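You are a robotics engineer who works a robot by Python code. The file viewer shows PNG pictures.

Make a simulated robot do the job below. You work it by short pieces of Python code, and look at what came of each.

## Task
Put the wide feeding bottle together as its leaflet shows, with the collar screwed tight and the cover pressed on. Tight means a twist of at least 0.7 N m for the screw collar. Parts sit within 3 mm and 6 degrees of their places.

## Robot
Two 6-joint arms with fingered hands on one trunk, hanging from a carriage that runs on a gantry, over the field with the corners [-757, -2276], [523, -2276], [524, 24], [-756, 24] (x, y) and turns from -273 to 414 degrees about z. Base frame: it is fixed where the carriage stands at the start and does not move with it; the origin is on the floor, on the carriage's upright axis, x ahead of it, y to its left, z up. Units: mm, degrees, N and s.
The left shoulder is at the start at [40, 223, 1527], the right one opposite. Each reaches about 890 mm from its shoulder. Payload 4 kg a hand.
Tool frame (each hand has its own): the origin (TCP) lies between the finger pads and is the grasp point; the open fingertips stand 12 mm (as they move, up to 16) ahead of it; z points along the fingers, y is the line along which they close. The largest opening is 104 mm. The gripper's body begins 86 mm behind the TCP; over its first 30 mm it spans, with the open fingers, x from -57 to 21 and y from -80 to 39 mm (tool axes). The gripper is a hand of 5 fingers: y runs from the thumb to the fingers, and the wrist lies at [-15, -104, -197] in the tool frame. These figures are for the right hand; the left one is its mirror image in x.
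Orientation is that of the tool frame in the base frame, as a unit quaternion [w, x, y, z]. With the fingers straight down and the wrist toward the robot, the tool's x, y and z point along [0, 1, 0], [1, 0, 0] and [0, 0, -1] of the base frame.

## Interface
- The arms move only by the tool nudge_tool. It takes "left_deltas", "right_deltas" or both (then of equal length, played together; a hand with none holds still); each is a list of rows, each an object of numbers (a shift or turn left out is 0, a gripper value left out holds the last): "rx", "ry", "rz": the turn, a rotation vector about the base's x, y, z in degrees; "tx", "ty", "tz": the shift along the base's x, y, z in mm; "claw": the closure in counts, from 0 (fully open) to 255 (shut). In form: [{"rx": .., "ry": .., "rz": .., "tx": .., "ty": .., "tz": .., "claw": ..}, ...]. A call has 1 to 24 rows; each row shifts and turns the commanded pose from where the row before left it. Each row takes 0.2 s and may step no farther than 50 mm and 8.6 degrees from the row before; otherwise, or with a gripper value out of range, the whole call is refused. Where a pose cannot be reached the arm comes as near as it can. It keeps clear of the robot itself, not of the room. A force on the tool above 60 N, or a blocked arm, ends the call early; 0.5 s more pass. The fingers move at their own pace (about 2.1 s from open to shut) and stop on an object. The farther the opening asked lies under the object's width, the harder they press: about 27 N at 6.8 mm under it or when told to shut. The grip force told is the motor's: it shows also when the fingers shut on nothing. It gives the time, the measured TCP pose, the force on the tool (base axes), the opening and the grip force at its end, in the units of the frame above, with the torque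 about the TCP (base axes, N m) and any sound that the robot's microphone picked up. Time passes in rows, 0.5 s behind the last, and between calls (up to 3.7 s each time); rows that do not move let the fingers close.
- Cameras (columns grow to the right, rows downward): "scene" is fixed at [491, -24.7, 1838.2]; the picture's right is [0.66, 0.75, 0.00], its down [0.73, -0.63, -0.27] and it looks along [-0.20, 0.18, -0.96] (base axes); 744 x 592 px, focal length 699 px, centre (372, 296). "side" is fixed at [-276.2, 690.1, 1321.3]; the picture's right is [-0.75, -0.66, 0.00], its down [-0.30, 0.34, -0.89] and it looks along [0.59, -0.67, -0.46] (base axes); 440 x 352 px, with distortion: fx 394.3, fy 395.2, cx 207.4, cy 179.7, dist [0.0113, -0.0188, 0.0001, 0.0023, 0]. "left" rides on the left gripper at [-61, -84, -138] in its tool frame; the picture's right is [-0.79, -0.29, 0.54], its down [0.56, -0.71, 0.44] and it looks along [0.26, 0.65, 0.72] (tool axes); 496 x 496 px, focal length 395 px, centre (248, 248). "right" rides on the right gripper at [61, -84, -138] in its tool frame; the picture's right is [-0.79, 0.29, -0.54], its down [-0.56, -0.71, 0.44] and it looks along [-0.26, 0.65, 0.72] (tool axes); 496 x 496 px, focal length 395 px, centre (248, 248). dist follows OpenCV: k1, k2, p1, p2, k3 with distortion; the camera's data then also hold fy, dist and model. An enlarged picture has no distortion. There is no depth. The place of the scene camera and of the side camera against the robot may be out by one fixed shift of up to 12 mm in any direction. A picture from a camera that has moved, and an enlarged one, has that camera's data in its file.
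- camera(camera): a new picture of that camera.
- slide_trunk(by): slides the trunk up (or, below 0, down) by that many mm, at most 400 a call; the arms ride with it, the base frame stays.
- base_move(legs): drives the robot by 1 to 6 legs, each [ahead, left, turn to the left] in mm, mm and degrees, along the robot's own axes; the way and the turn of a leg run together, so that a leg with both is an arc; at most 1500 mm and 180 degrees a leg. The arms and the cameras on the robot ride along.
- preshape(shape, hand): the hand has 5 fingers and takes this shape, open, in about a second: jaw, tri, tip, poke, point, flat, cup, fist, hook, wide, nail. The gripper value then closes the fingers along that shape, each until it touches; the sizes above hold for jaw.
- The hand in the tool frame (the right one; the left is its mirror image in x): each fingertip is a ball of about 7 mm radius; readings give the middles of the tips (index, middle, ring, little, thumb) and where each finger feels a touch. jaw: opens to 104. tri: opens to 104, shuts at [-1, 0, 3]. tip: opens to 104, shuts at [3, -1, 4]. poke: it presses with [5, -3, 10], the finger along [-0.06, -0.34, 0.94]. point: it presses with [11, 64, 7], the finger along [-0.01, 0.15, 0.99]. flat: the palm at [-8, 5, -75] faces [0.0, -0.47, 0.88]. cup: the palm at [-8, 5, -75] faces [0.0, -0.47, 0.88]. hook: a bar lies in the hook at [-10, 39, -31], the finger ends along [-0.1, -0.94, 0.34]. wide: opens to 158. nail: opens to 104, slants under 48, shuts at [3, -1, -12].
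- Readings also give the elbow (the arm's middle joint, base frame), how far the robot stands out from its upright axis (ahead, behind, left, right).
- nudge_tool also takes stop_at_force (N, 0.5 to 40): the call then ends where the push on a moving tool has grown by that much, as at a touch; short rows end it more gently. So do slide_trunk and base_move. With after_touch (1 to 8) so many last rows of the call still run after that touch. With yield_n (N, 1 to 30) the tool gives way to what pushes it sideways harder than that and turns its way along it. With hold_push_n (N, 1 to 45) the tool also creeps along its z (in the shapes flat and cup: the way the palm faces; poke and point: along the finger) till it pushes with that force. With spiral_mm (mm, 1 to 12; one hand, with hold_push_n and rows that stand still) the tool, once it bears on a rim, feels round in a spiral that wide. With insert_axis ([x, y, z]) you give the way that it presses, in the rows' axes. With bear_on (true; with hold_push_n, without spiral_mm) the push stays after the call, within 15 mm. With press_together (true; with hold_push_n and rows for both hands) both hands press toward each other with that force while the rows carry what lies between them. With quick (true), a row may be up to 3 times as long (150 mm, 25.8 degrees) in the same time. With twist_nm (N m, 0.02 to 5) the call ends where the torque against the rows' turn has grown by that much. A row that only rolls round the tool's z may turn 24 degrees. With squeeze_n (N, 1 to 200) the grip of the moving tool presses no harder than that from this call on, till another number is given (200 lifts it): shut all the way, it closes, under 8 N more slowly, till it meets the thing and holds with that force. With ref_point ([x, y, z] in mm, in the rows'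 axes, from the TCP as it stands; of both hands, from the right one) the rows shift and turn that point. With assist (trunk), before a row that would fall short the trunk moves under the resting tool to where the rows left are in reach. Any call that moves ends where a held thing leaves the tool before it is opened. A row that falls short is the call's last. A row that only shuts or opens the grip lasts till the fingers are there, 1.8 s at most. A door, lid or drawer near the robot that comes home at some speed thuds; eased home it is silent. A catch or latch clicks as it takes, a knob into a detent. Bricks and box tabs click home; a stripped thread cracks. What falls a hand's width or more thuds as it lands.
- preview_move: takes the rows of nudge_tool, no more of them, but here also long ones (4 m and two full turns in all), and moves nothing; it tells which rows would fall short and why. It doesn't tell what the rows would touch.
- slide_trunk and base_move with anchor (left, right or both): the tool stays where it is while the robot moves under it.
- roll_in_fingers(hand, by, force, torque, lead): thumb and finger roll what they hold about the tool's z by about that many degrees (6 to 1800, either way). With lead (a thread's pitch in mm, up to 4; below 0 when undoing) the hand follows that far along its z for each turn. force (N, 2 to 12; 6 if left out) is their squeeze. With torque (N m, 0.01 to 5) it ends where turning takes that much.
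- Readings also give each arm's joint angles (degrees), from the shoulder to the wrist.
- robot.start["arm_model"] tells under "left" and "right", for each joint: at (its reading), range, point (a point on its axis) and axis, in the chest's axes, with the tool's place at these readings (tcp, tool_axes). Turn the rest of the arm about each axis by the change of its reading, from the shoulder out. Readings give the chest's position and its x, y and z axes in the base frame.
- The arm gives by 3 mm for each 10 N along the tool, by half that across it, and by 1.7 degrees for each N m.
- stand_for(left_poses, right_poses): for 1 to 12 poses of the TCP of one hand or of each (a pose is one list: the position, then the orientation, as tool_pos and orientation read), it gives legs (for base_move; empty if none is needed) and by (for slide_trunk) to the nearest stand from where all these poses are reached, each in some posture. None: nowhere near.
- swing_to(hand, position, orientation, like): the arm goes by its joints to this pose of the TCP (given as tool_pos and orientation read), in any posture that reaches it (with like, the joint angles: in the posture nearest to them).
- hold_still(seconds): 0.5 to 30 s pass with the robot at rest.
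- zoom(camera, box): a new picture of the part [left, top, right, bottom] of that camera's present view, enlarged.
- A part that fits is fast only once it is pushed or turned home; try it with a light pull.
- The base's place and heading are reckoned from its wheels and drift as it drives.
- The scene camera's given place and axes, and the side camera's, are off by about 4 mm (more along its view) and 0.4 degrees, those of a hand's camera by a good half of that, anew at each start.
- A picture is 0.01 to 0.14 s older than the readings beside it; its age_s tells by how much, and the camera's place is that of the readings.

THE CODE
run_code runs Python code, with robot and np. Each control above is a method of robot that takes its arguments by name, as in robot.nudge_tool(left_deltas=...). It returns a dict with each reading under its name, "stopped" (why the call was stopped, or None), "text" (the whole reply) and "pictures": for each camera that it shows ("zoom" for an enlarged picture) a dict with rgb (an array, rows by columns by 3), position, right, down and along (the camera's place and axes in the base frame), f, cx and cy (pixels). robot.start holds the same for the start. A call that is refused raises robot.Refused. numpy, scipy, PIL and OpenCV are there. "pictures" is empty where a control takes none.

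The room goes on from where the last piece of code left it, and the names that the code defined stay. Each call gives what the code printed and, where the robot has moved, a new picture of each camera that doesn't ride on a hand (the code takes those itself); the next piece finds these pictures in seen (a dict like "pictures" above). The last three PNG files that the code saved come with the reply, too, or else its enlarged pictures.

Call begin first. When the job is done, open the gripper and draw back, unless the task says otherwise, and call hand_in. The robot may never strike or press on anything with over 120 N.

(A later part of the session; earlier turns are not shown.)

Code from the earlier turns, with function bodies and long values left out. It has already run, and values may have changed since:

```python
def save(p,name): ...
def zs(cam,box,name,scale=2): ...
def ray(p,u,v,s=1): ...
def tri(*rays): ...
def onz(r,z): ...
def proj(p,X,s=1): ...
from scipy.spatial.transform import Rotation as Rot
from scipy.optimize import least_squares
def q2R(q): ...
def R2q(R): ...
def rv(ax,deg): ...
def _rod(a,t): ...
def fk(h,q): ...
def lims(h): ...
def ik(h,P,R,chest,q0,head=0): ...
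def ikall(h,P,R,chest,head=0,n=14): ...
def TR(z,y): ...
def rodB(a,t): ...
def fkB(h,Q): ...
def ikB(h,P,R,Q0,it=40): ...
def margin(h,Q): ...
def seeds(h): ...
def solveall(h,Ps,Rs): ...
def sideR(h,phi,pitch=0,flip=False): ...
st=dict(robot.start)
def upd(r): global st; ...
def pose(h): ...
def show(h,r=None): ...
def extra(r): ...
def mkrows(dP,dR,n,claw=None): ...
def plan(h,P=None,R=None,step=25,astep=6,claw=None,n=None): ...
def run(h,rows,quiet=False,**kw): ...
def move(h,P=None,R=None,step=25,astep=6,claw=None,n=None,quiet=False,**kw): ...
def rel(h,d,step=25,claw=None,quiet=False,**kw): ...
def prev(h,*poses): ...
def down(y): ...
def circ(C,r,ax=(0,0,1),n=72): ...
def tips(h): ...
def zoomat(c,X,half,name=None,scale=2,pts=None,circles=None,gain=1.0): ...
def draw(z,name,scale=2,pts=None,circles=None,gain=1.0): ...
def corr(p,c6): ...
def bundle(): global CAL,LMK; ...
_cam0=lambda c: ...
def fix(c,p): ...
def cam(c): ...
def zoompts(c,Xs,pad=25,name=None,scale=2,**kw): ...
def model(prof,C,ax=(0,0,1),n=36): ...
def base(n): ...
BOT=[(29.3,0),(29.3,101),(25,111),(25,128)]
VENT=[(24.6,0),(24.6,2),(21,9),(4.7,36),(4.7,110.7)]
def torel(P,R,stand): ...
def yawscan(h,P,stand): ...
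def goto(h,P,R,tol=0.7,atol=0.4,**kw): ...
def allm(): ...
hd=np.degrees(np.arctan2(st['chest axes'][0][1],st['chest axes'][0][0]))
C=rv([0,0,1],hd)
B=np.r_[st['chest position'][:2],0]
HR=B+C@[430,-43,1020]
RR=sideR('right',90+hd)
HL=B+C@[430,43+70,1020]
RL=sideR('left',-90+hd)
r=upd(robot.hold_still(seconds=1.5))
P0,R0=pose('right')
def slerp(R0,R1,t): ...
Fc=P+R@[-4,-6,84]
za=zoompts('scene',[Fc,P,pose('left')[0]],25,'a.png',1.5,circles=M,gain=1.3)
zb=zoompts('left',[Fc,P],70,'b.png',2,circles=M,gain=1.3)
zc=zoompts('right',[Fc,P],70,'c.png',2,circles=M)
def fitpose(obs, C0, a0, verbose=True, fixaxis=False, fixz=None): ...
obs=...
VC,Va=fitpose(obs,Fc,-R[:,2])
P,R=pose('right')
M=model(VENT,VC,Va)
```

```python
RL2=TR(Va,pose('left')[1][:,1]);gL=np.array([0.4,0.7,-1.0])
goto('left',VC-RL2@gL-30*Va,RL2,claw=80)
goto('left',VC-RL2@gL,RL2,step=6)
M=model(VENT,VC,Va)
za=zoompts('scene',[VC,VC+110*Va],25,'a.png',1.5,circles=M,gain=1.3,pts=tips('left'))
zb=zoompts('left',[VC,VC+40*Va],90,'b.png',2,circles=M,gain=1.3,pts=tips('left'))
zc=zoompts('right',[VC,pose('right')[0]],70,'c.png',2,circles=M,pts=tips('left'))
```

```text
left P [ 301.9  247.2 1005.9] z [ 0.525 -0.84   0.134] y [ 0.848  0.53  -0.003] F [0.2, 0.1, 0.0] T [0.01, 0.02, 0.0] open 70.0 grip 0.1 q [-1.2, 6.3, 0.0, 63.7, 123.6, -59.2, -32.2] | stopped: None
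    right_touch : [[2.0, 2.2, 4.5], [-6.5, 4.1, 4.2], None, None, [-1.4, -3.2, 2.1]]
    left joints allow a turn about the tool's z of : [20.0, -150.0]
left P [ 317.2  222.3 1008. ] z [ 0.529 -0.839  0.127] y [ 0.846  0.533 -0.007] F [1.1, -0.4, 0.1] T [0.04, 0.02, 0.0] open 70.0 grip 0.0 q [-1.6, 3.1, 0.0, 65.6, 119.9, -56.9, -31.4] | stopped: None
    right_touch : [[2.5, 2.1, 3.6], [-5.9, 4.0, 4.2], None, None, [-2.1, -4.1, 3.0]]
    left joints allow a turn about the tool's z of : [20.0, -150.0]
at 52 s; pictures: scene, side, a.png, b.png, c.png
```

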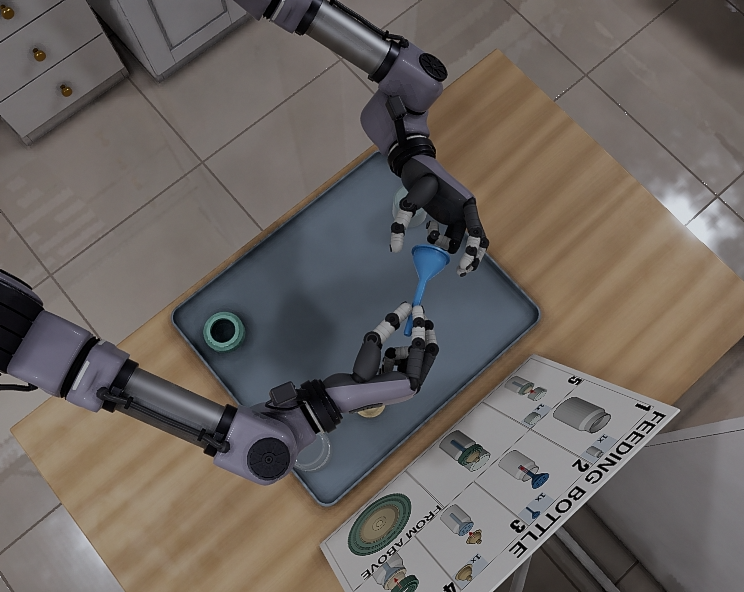

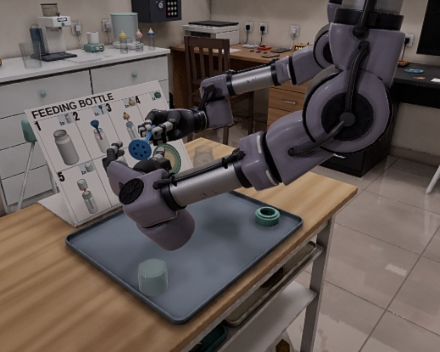

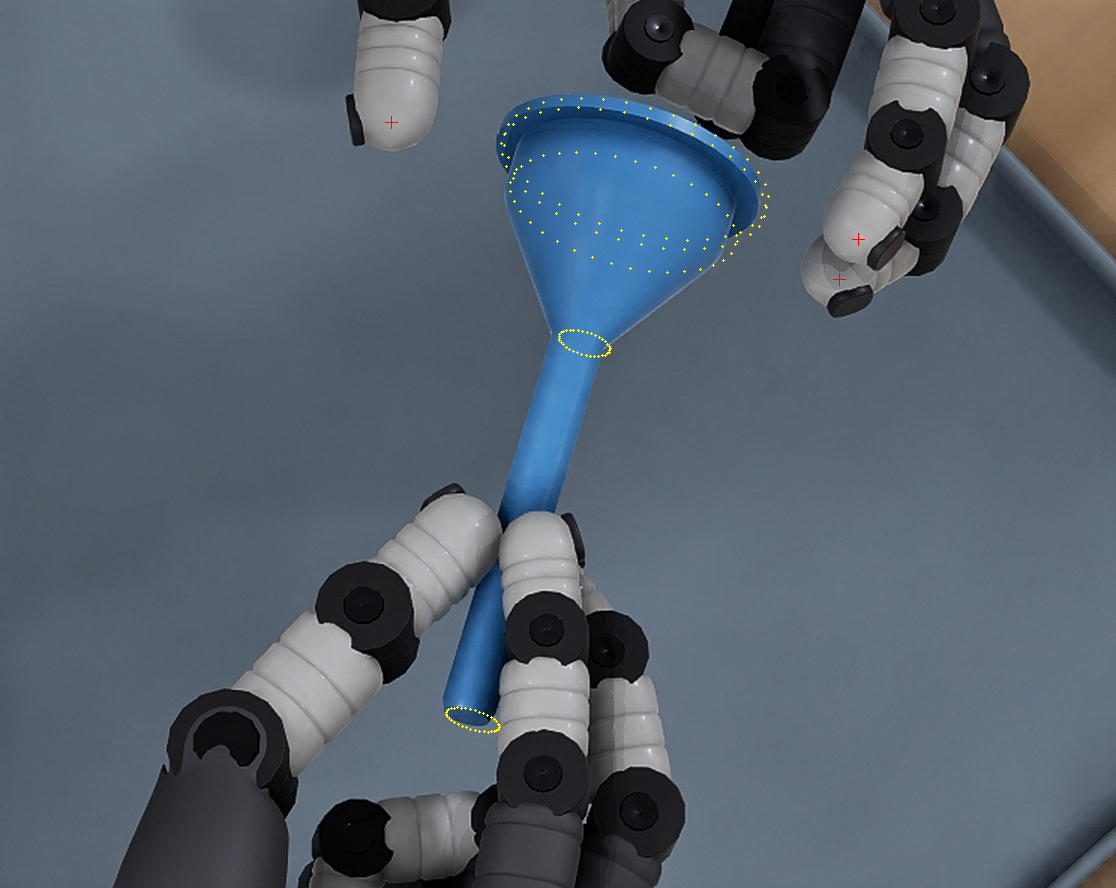

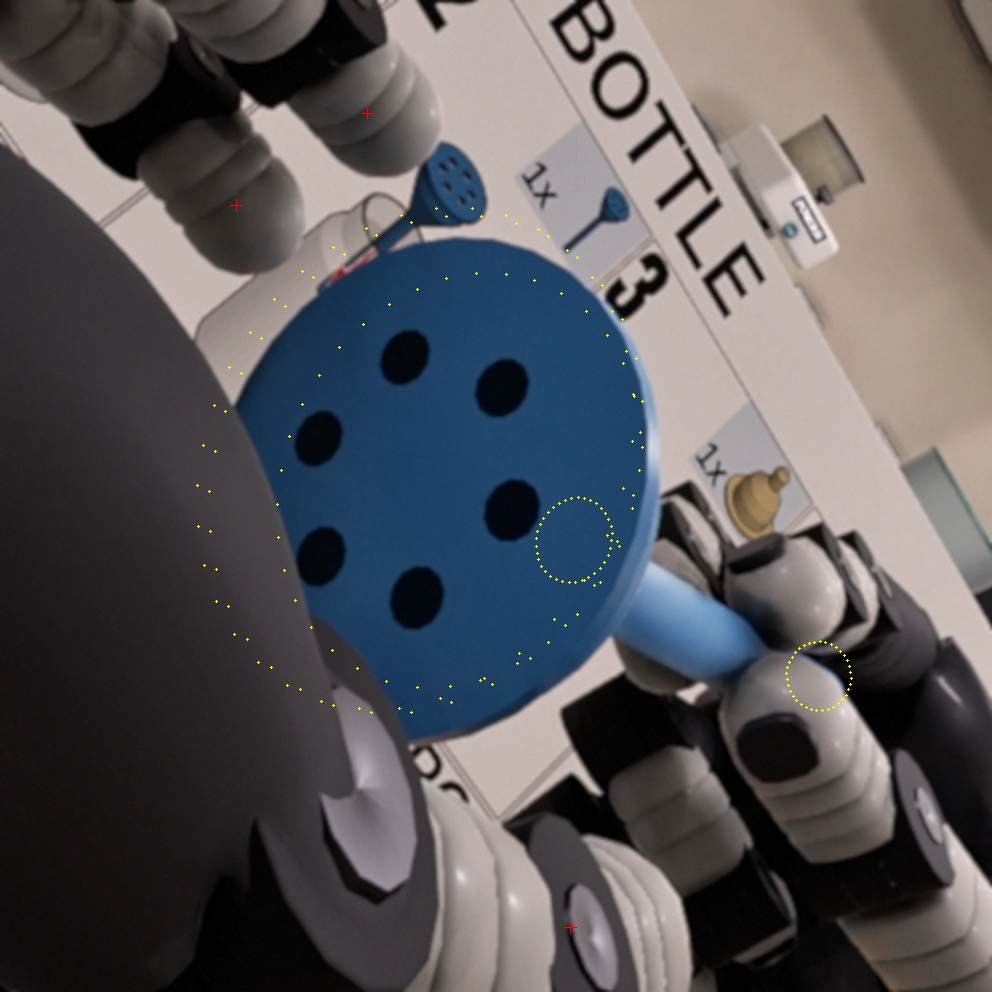

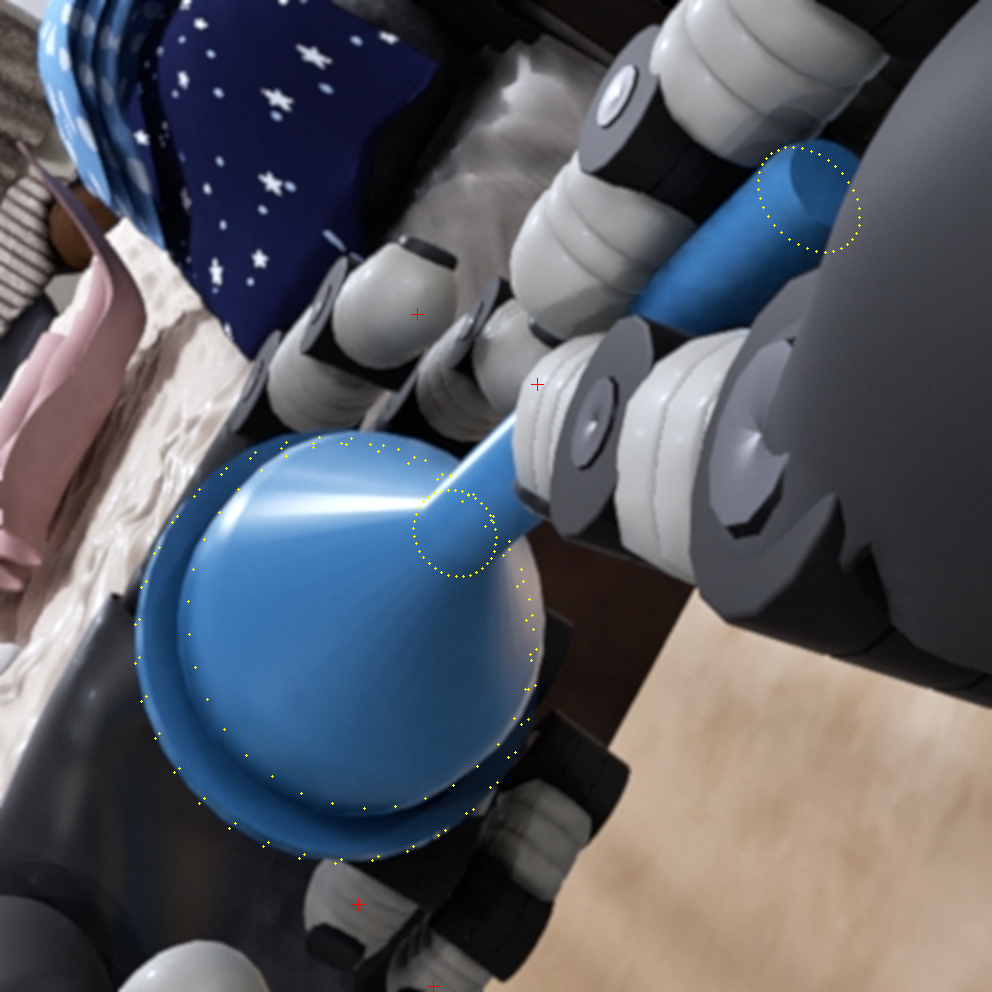

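```python
P,R=pose('left')
run('left',mkrows(R@[0,-1.5,0],np.zeros(3),2,claw=112))
r=run('left',[{'claw':255},{},{}],squeeze_n=7);print(st['left_fingertips'])
za=zoompts('scene',[VC,VC+110*Va],25,'a.png',1.5,circles=M,gain=1.3,pts=tips('left'))
zb=zoompts('left',[VC,VC+40*Va],90,'b.png',2,circles=M,gain=1.3,pts=tips('left'))
zc=zoompts('right',[VC,pose('right')[0]],70,'c.png',2,circles=M,pts=tips('left'))
```

```text
left P [ 315.2  224.1 1009.1] z [ 0.528 -0.84   0.123] y [ 0.847  0.531 -0.004] F [-0.2, 0.2, -0.2] T [0.02, 0.0, 0.0] open 57.0 grip 0.1 q [-1.8, 3.2, 0.0, 65.8, 119.9, -56.9, -31.4] | stopped: None
    right_touch : [[2.1, 2.2, 3.3], [-5.9, 3.9, 3.7], None, None, [-1.3, -4.7, 3.4]]
    left joints allow a turn about the tool's z of : [20.0, -150.0]
left P [ 315.4  224.  1009.1] z [ 0.528 -0.84   0.123] y [ 0.847  0.531 -0.004] F [-0.5, -0.7, 0.1] T [-0.02, -0.01, -0.02] open 40.1 grip 7.3 q [-1.8, 3.2, 0.0, 65.8, 119.9, -57.0, -31.4] | stopped: None
    left_mean force : [0.15, -0.15, 0.03]
    left_touch : [[-6.8, 23.2, 2.5], [7.7, 22.3, 2.4], None, None, [1.3, -23.7, 3.6]]
    right_mean force : [-0.08, -0.1, -0.13]
    right_touch : [[1.0, 2.9, 3.1], [-5.3, 3.3, 4.1], None, None, [-1.6, -3.8, 3.1]]
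    left joints allow a turn about the tool's z of : [20.0, -150.0]
[[-8.1, 26.9, 3.2], [10.0, 27.1, 4.2], [27.4, -6.7, -63.9], [42.1, -10.0, -68.0], [0.9, -28.7, 3.6]]
at 55 s; pictures: scene, side, a.png, b.png, c.png
```

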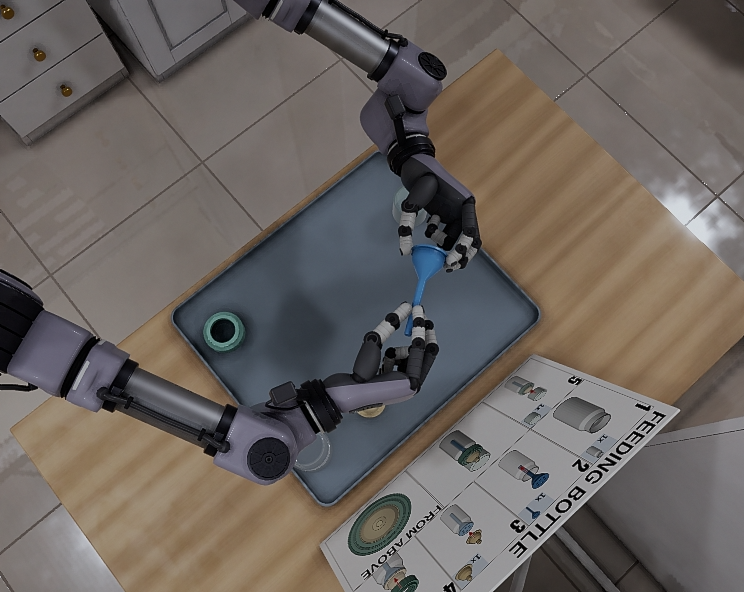

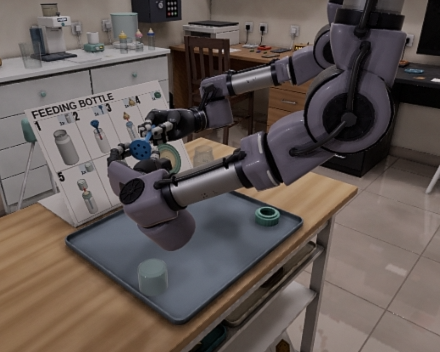

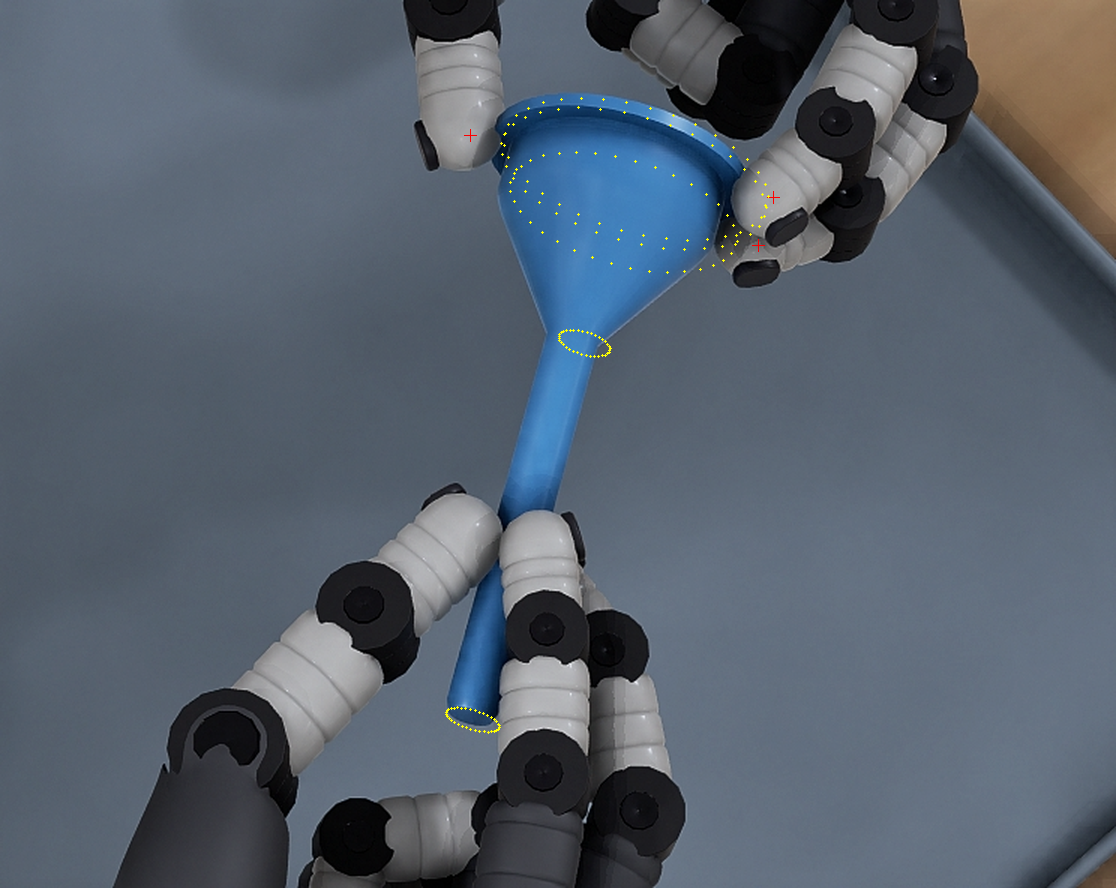

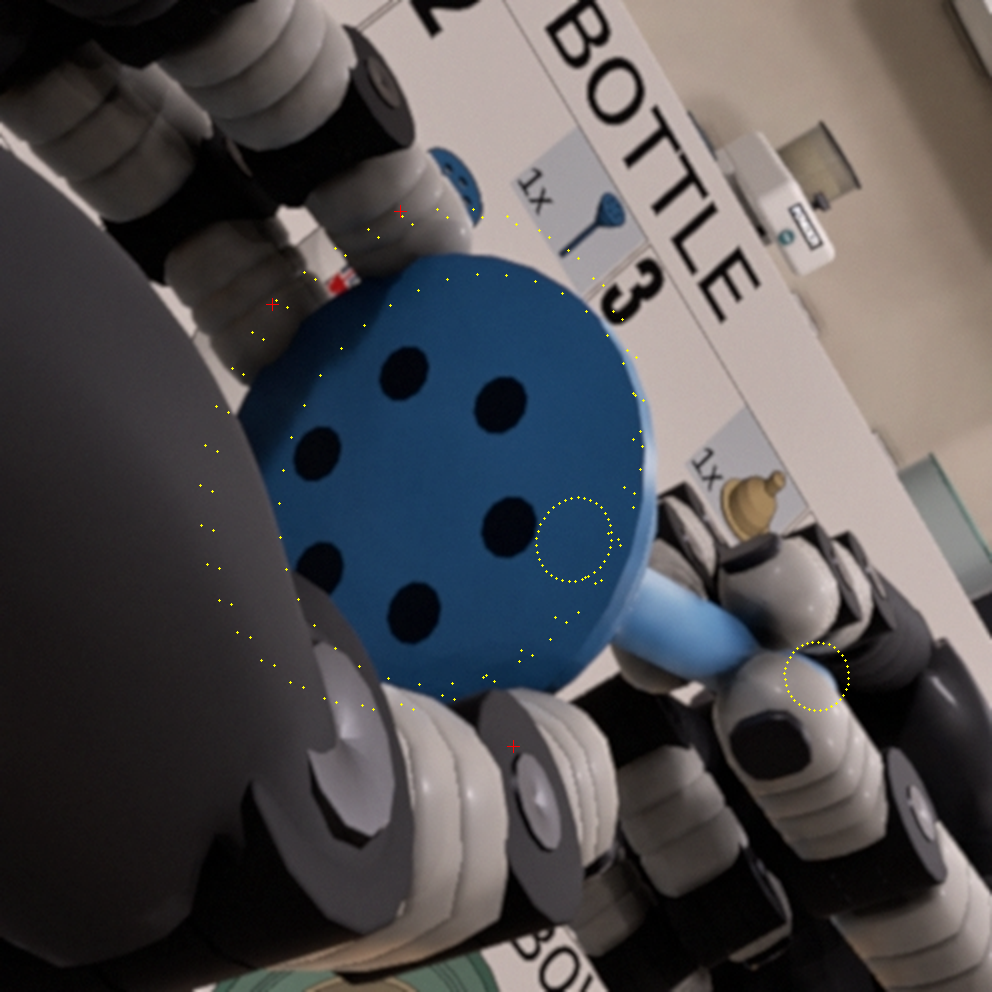

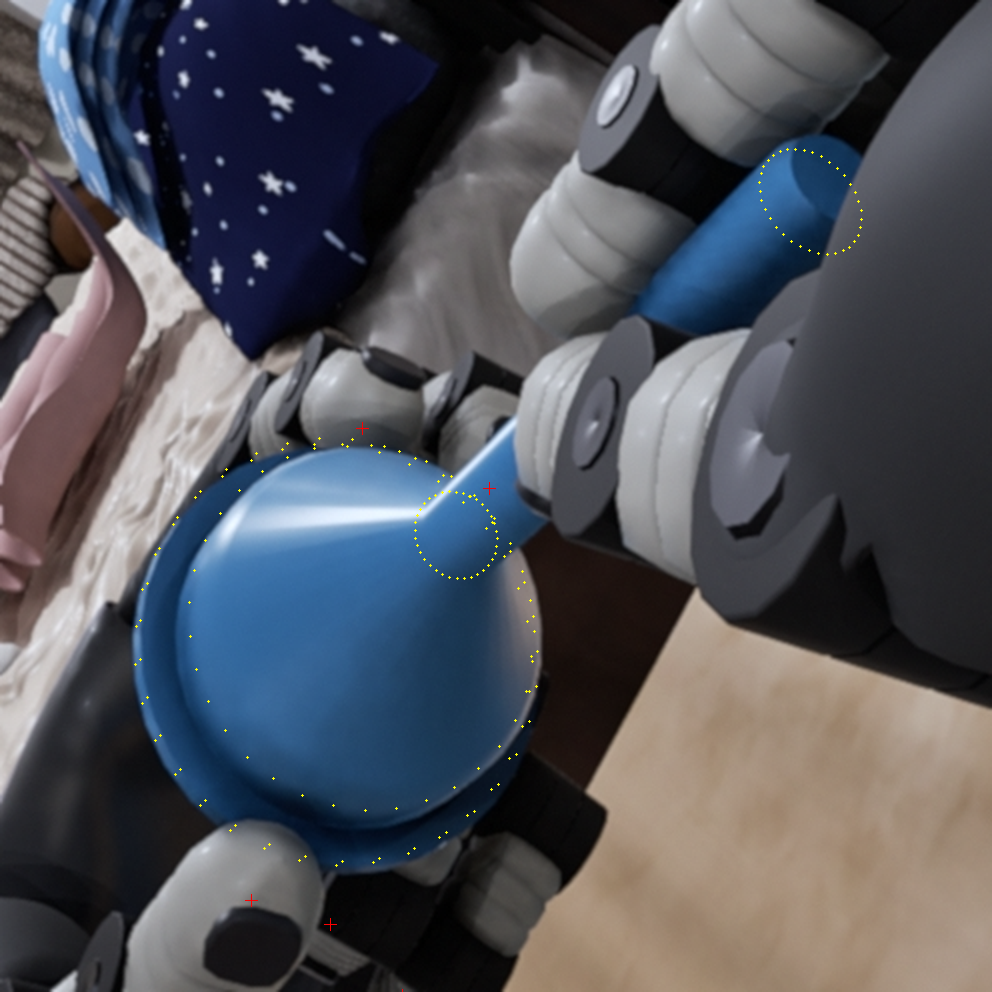

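```python
r=run('right',[{'claw':225},{}],quiet=True);extra(r);show('left');show('right')
za=zoompts('scene',[VC,VC+110*Va],25,'a.png',1.5,circles=M,gain=1.3,pts=tips('left'))
zb=zoompts('left',[VC,VC+40*Va],90,'b.png',2,circles=M,gain=1.3,pts=tips('left'))
```

```text
left_mean force : [0.16, -0.01, 0.05]
    left_touch : [[-6.1, 20.9, 0.1], [7.6, 19.4, 4.0], None, None, [-0.2, -21.6, -2.7]]
    right_mean force : [-0.33, 0.13, -0.27]
    right_touch : [None, None, None, None, [-2.7, -6.9, 2.8]]
    right joints allow a turn about the tool's z of : [160.0, -30.0]
left P [ 315.4  224.2 1009.1] z [ 0.529 -0.839  0.125] y [ 0.846  0.533 -0.005] F [0.5, 0.8, 0.9] T [0.02, 0.01, 0.04] open 36.3 grip 7.1 q [-1.8, 3.2, 0.0, 65.8, 119.9, -56.9, -31.4] | stopped: None
right P [ 361.4  152.6 1020.8] z [-0.455  0.89   0.001] y [ 0.89   0.455 -0.004] F [0.2, -0.1, 0.2] T [-0.01, 0.02, 0.0] open 10.8 grip 0.0 q [-2.2, 4.2, 0.0, 75.4, 106.0, -56.0, -20.1] | stopped: None
at 57 s; pictures: scene, side, a.png, b.png
```

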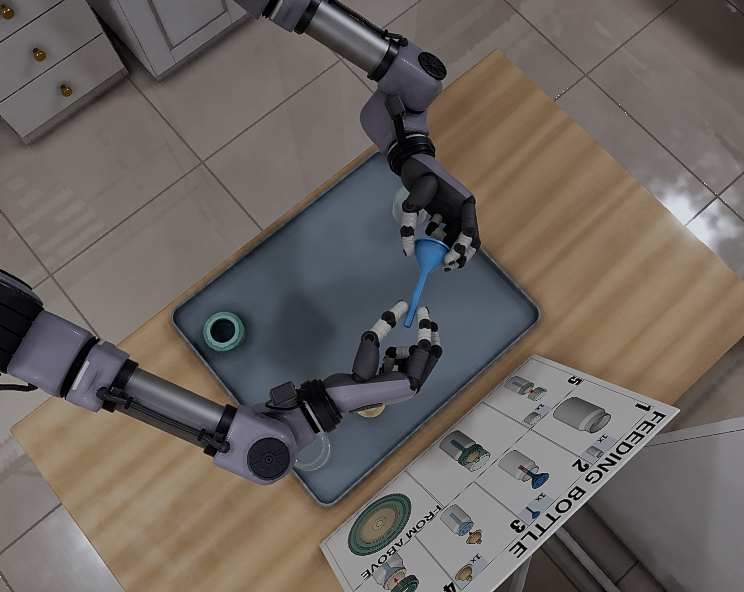

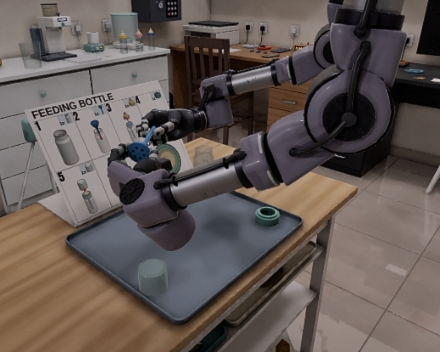

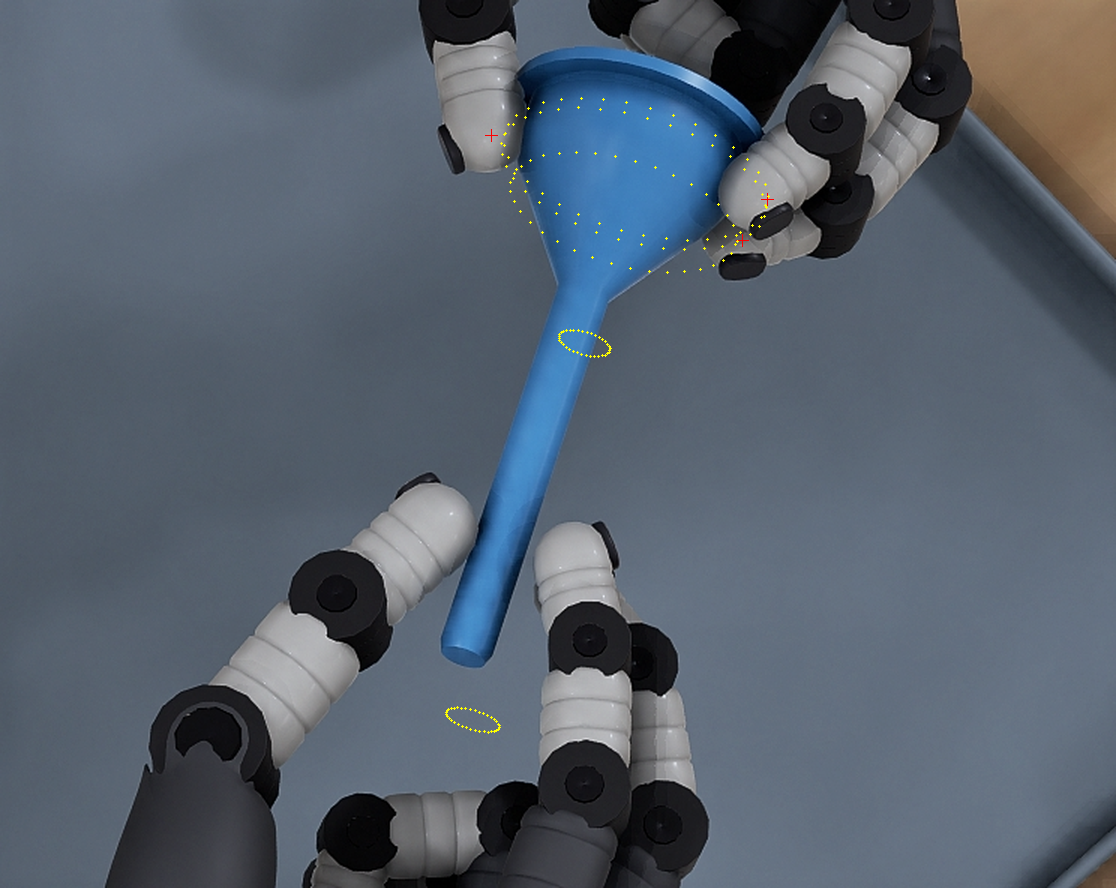

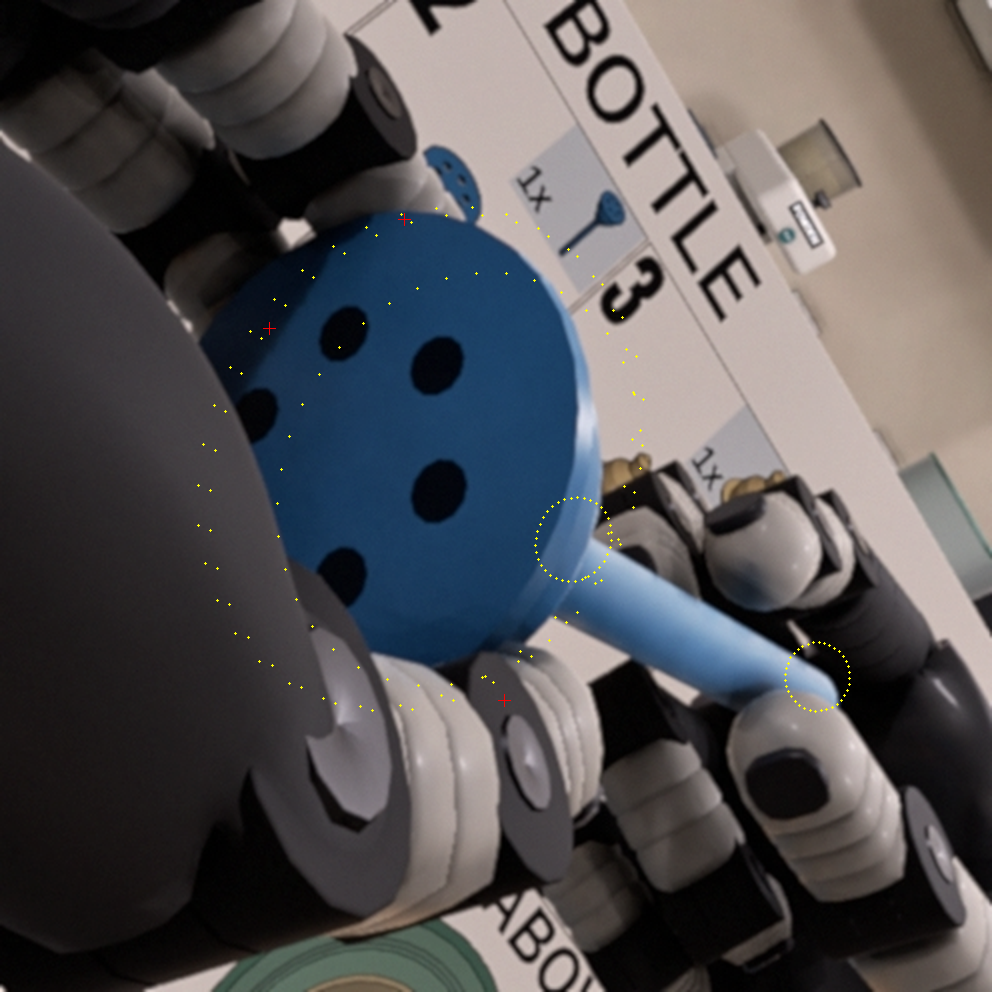

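```python
r=upd(robot.hold_still(seconds=1.5));show('left');extra(r)
r=run('right',[{'claw':200},{}],quiet=True);extra(r);show('left');show('right')
za=zoompts('scene',[VC,VC+110*Va],25,'a.png',1.5,circles=M,gain=1.3,pts=tips('left'))
zb=zoompts('left',[VC,VC+40*Va],90,'b.png',2,circles=M,gain=1.3,pts=tips('left'))
```

```text
left P [ 315.4  224.  1009.1] z [ 0.529 -0.839  0.125] y [ 0.846  0.533 -0.005] F [0.7, 0.9, 0.0] T [0.01, 0.02, 0.03] open 36.1 grip 6.4 q [-1.8, 3.2, 0.0, 65.8, 119.9, -56.9, -31.4] | stopped: None
    left_mean force : [0.37, 0.33, 0.04]
    left_touch : [[-6.0, 20.9, -0.1], [7.3, 18.6, 4.2], None, None, [0.5, -21.3, -2.6]]
    right_mean force : [-0.3, -0.35, 0.06]
    left_mean force : [0.22, -0.37, -0.33]
    left_touch : [[-6.0, 20.3, 0.2], [7.5, 19.6, 4.5], None, None, [0.4, -21.0, -3.0]]
    right_mean force : [0.0, -0.03, 0.05]
    right joints allow a turn about the tool's z of : [160.0, -30.0]
left P [ 315.4  224.1 1009.1] z [ 0.529 -0.839  0.125] y [ 0.846  0.533 -0.005] F [0.2, -0.1, 0.4] T [-0.01, 0.0, 0.02] open 36.1 grip 6.5 q [-1.8, 3.2, 0.0, 65.8, 119.9, -57.0, -31.4] | stopped: None
right P [ 361.5  152.7 1020.9] z [-0.455  0.89   0.001] y [ 0.89   0.455 -0.004] F [-0.5, 0.0, -0.5] T [0.01, 0.02, -0.02] open 23.1 grip 0.0 q [-2.2, 4.2, 0.0, 75.4, 106.0, -56.0, -20.1] | stopped: None
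at 59 s; pictures: scene, side, a.png, b.png
```

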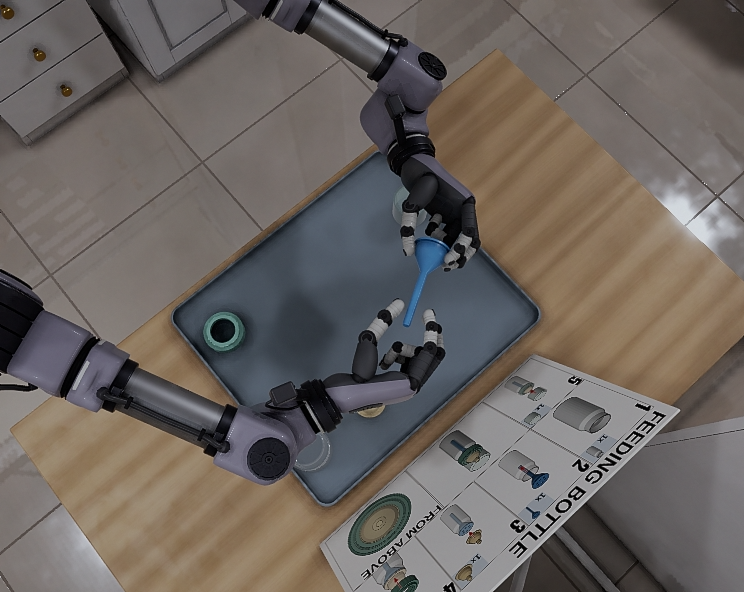

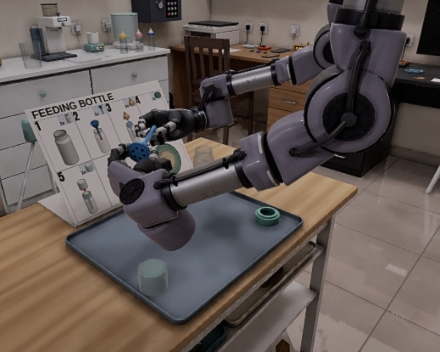

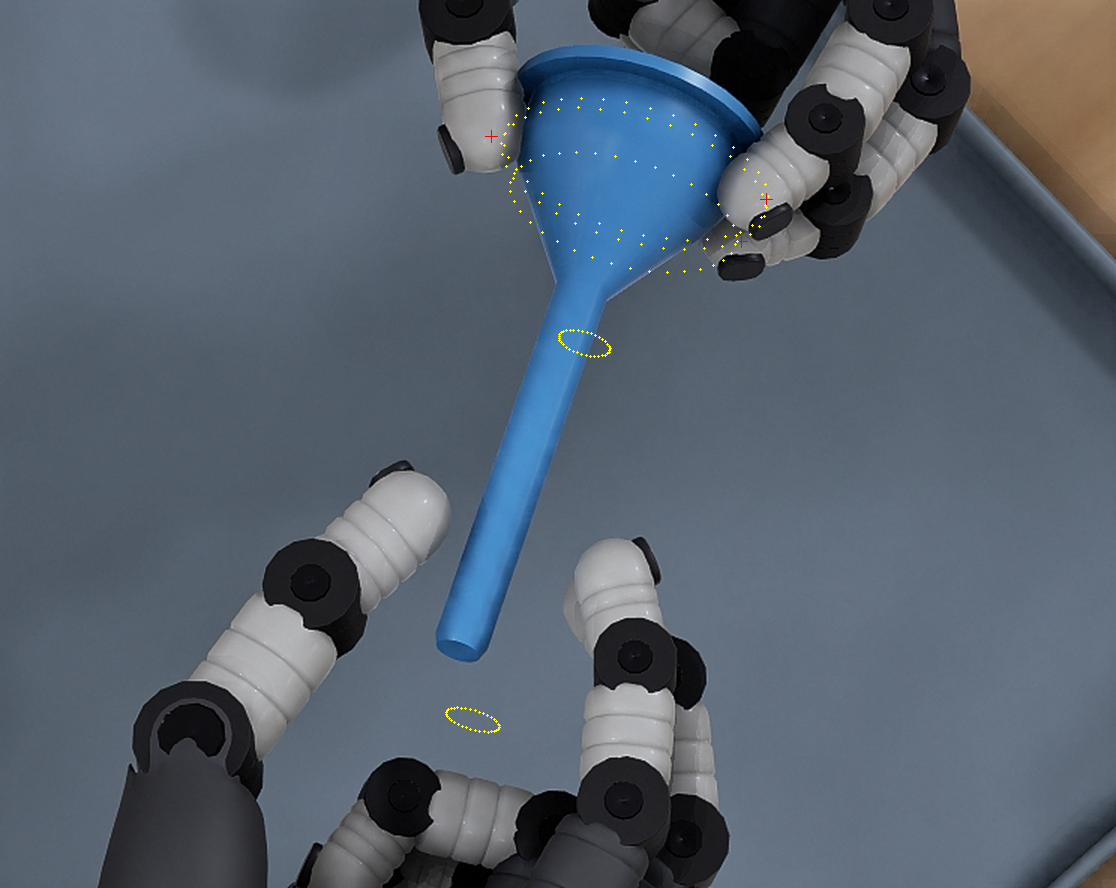

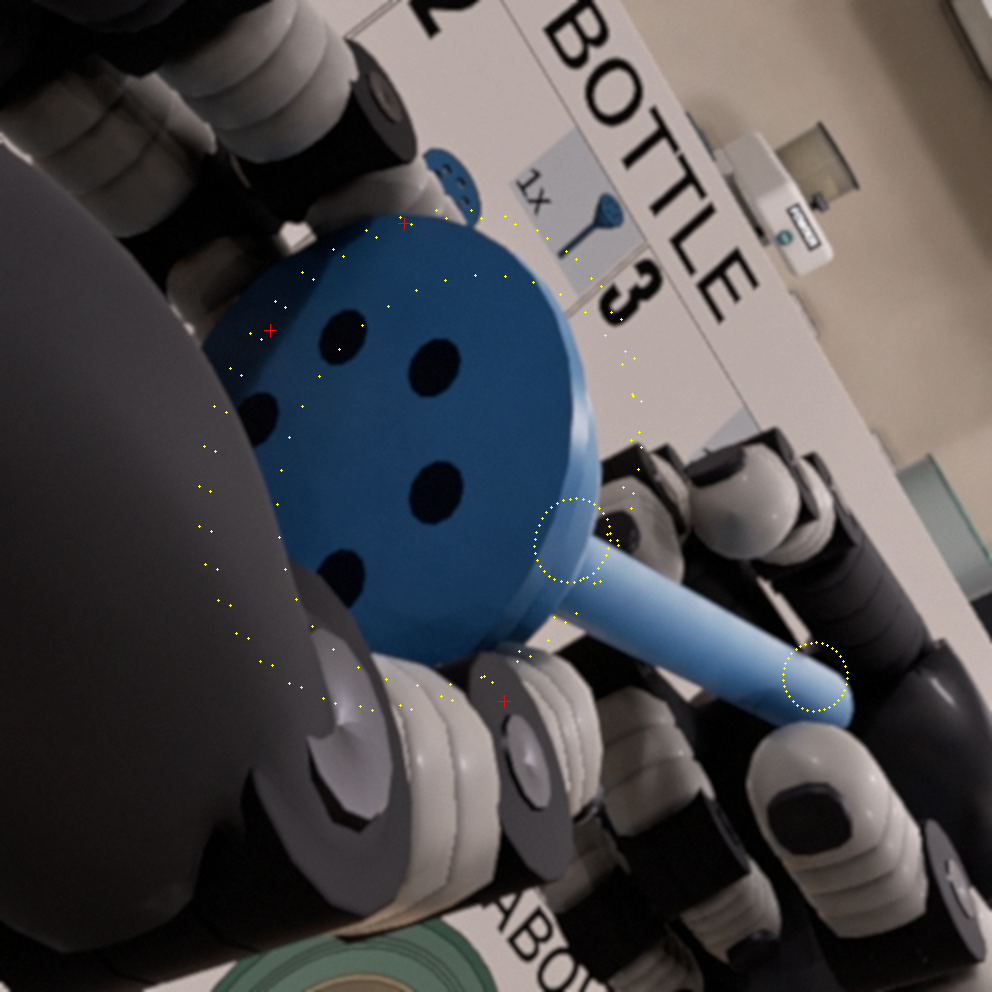

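```python
P,R=pose('right')
rel('right',-45*R[:,2]+[0,0,5],step=12,quiet=True);rel('right',[0,0,50],quiet=True)
PRp=B+C@[380,-260,1090];RRp=down(70+hd)
prev('right',(PRp,RRp))
PLp=B+C@[410,130,1050];RLp=down(-75+hd)
prev('left',(PLp,RLp))
move('right',PRp,RRp)
move('left',PLp,RLp,astep=4)
P,R=pose('left')
zb=zoompts('left',[P,P+100*R[:,2]],90,'b.png',2,gain=1.3,pts=tips('left'))
zs_=zoompts('side',[P,P+100*R[:,2]],20,'a.png',2,gain=1.3,pts=tips('left'))
```

```text
every row is in reach
right fingertips at the last pose, as now bent (base frame): [[408.0, -47.0, 1087.0], [425.0, -46.0, 1087.0], [444.0, -68.0, 1146.0], [460.0, -69.0, 1153.0], [420.0, -84.0, 1088.0]]
every row is in reach
left fingertips at the last pose, as now bent (base frame): [[277.0, 272.0, 1046.0], [289.0, 285.0, 1046.0], [283.0, 317.0, 1115.0], [293.0, 330.0, 1121.0], [249.0, 314.0, 1047.0]]
right P [ 415.4  -64.9 1089.5] z [ 0.    -0.008 -1.   ] y [-0.12   0.993 -0.008] F [-0.3, 0.2, -0.4] T [0.02, -0.03, -0.03] open 23.0 grip 0.0 q [-4.5, 26.4, 0.0, 121.4, 58.2, -90.6, -49.0] | stopped: None
    left_touch : [[-6.5, 22.0, -1.2], [8.4, 20.7, 3.5], None, None, [-0.2, -21.5, -3.4]]
    right joints allow a turn about the tool's z of : [80.0, -30.0]
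left P [ 265.1  296.4 1051.2] z [-0.002 -0.007 -1.   ] y [ 0.67  -0.742  0.004] F [-0.2, 0.2, -0.1] T [0.01, 0.0, -0.05] open 35.3 grip 7.1 q [3.4, -8.7, 0.0, 109.9, 27.8, -101.6, -66.4] | stopped: None
    left_touch : [[-6.5, 21.2, -0.7], [7.8, 19.3, 4.4], None, None, [-0.6, -21.2, -2.1]]
    left joints allow a turn about the tool's z of : [20.0, -10.0]
at 72 s; pictures: scene, side, b.png, a.png
```

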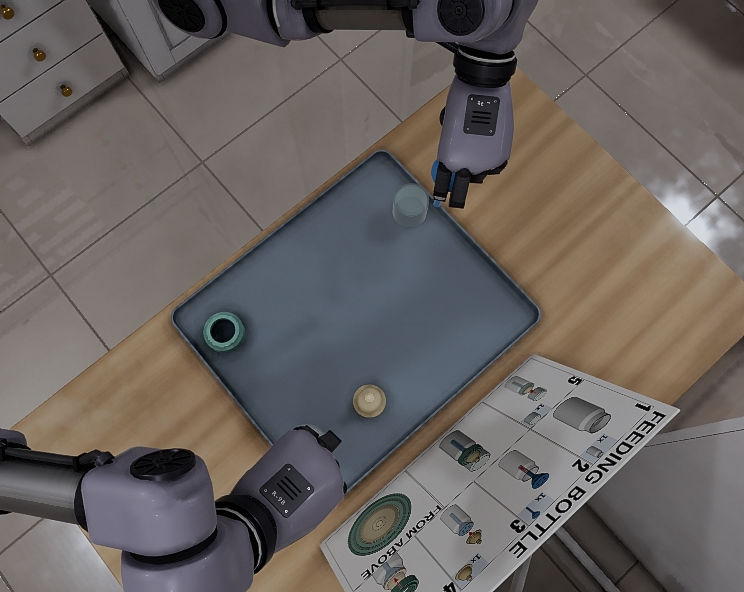

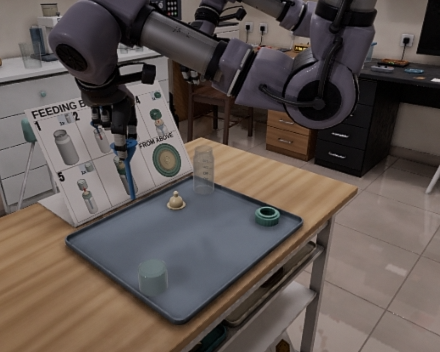

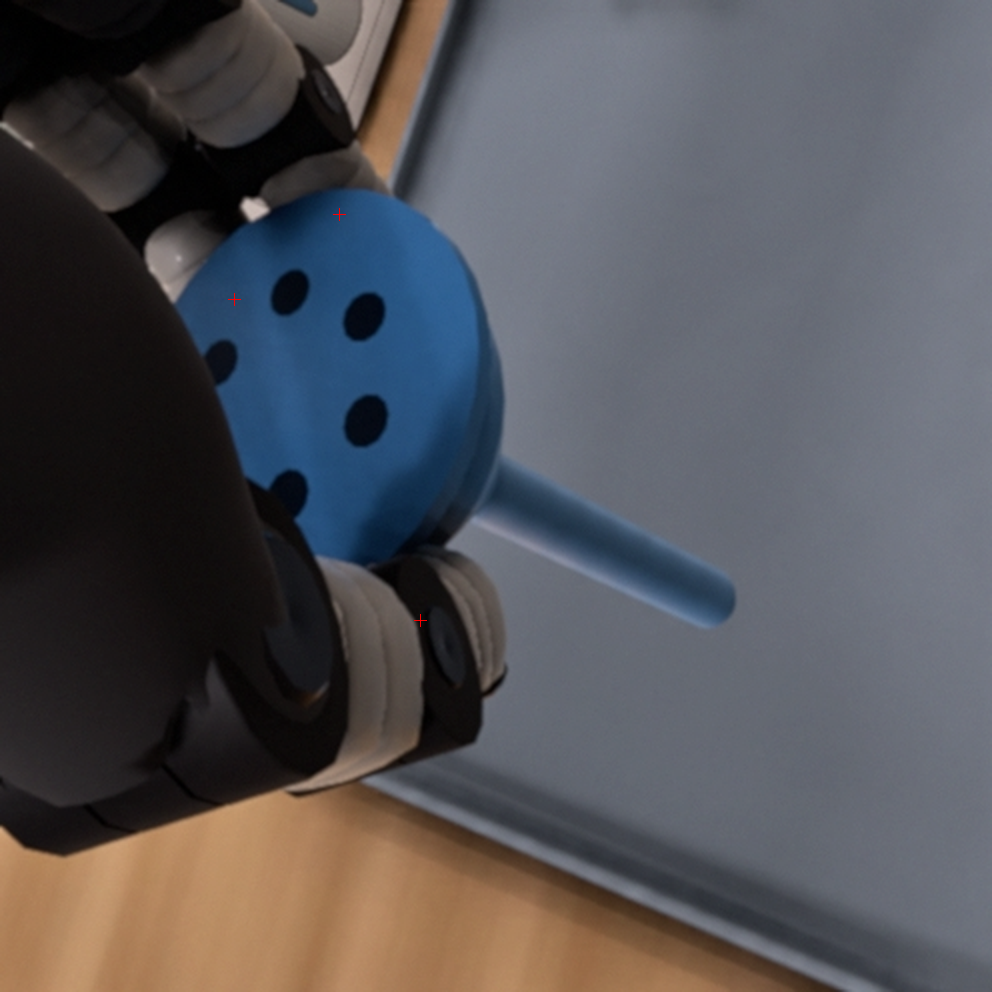

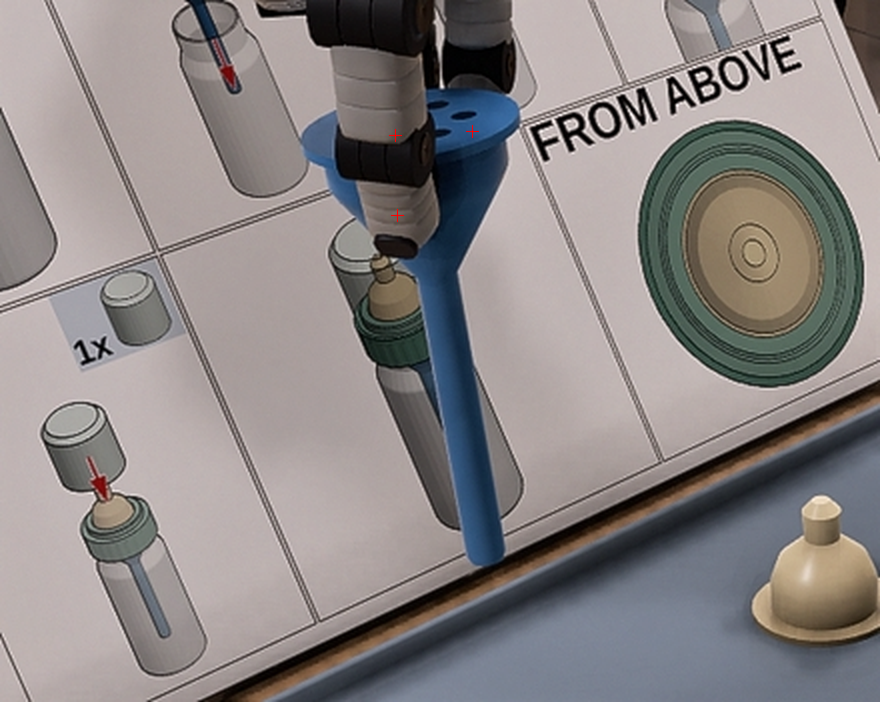

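```python
def heading(): return np.degrees(np.arctan2(st['chest axes'][0][1],st['chest axes'][0][0]))
def drive(x,y,hd,**kw):
    h0=heading();d=rv([0,0,1],-h0)@np.array([x-st['chest position'][0],y-st['chest position'][1],0])
    legs=[]
    if np.linalg.norm(d)>2: legs.append([float(d[0]),float(d[1]),0])
    if abs(hd-h0)>0.3: legs.append([0,0,float(hd-h0)])
    r=upd(robot.base_move(legs=legs,**kw));print('chest',st['chest position'],round(heading(),1),r['stopped']);extra(r);return r
drive(-60,-175,0);show('left');show('right')
P,R=pose('left');BT=LMK['bottle']
zb=zoompts('left',[P,P+100*R[:,2],BT],60,'b.png',2,gain=1.3,pts=tips('left'),circles=model(BOT,base('bottle')))
zs_=zoompts('side',[P,P+100*R[:,2],BT],15,'a.png',2,gain=1.3,pts=tips('left'),circles=model(BOT,base('bottle')))
pr=cam('right');draw(pr,'c.png',2,circles=model(BOT,base('bottle')),pts=[P])
```

```text
chest [-60.9, -174.7, 1526.4] -0.3 None
    left_touch : [[-6.1, 21.9, 0.1], [8.1, 19.2, 3.0], None, None, [-0.4, -21.2, -1.5]]
left P [ 348.3  -50.6 1051.1] z [-0.003 -0.008 -1.   ] y [ 0.256 -0.967  0.007] F [-0.3, 0.0, -0.8] T [0.03, -0.01, 0.01] open 36.1 grip 7.3 q [3.3, -8.6, 0.0, 109.9, 28.1, -101.4, -66.5] | stopped: None
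right P [ 319.  -441.  1090.8] z [-0.003 -0.006 -1.   ] y [ 0.348  0.937 -0.006] F [0.2, -0.2, 0.3] T [0.01, 0.01, 0.01] open 23.0 grip 0.0 q [-4.3, 26.3, 0.0, 121.4, 58.2, -90.6, -48.9] | stopped: None
at 75 s; pictures: scene, side, b.png, a.png, c.png
```

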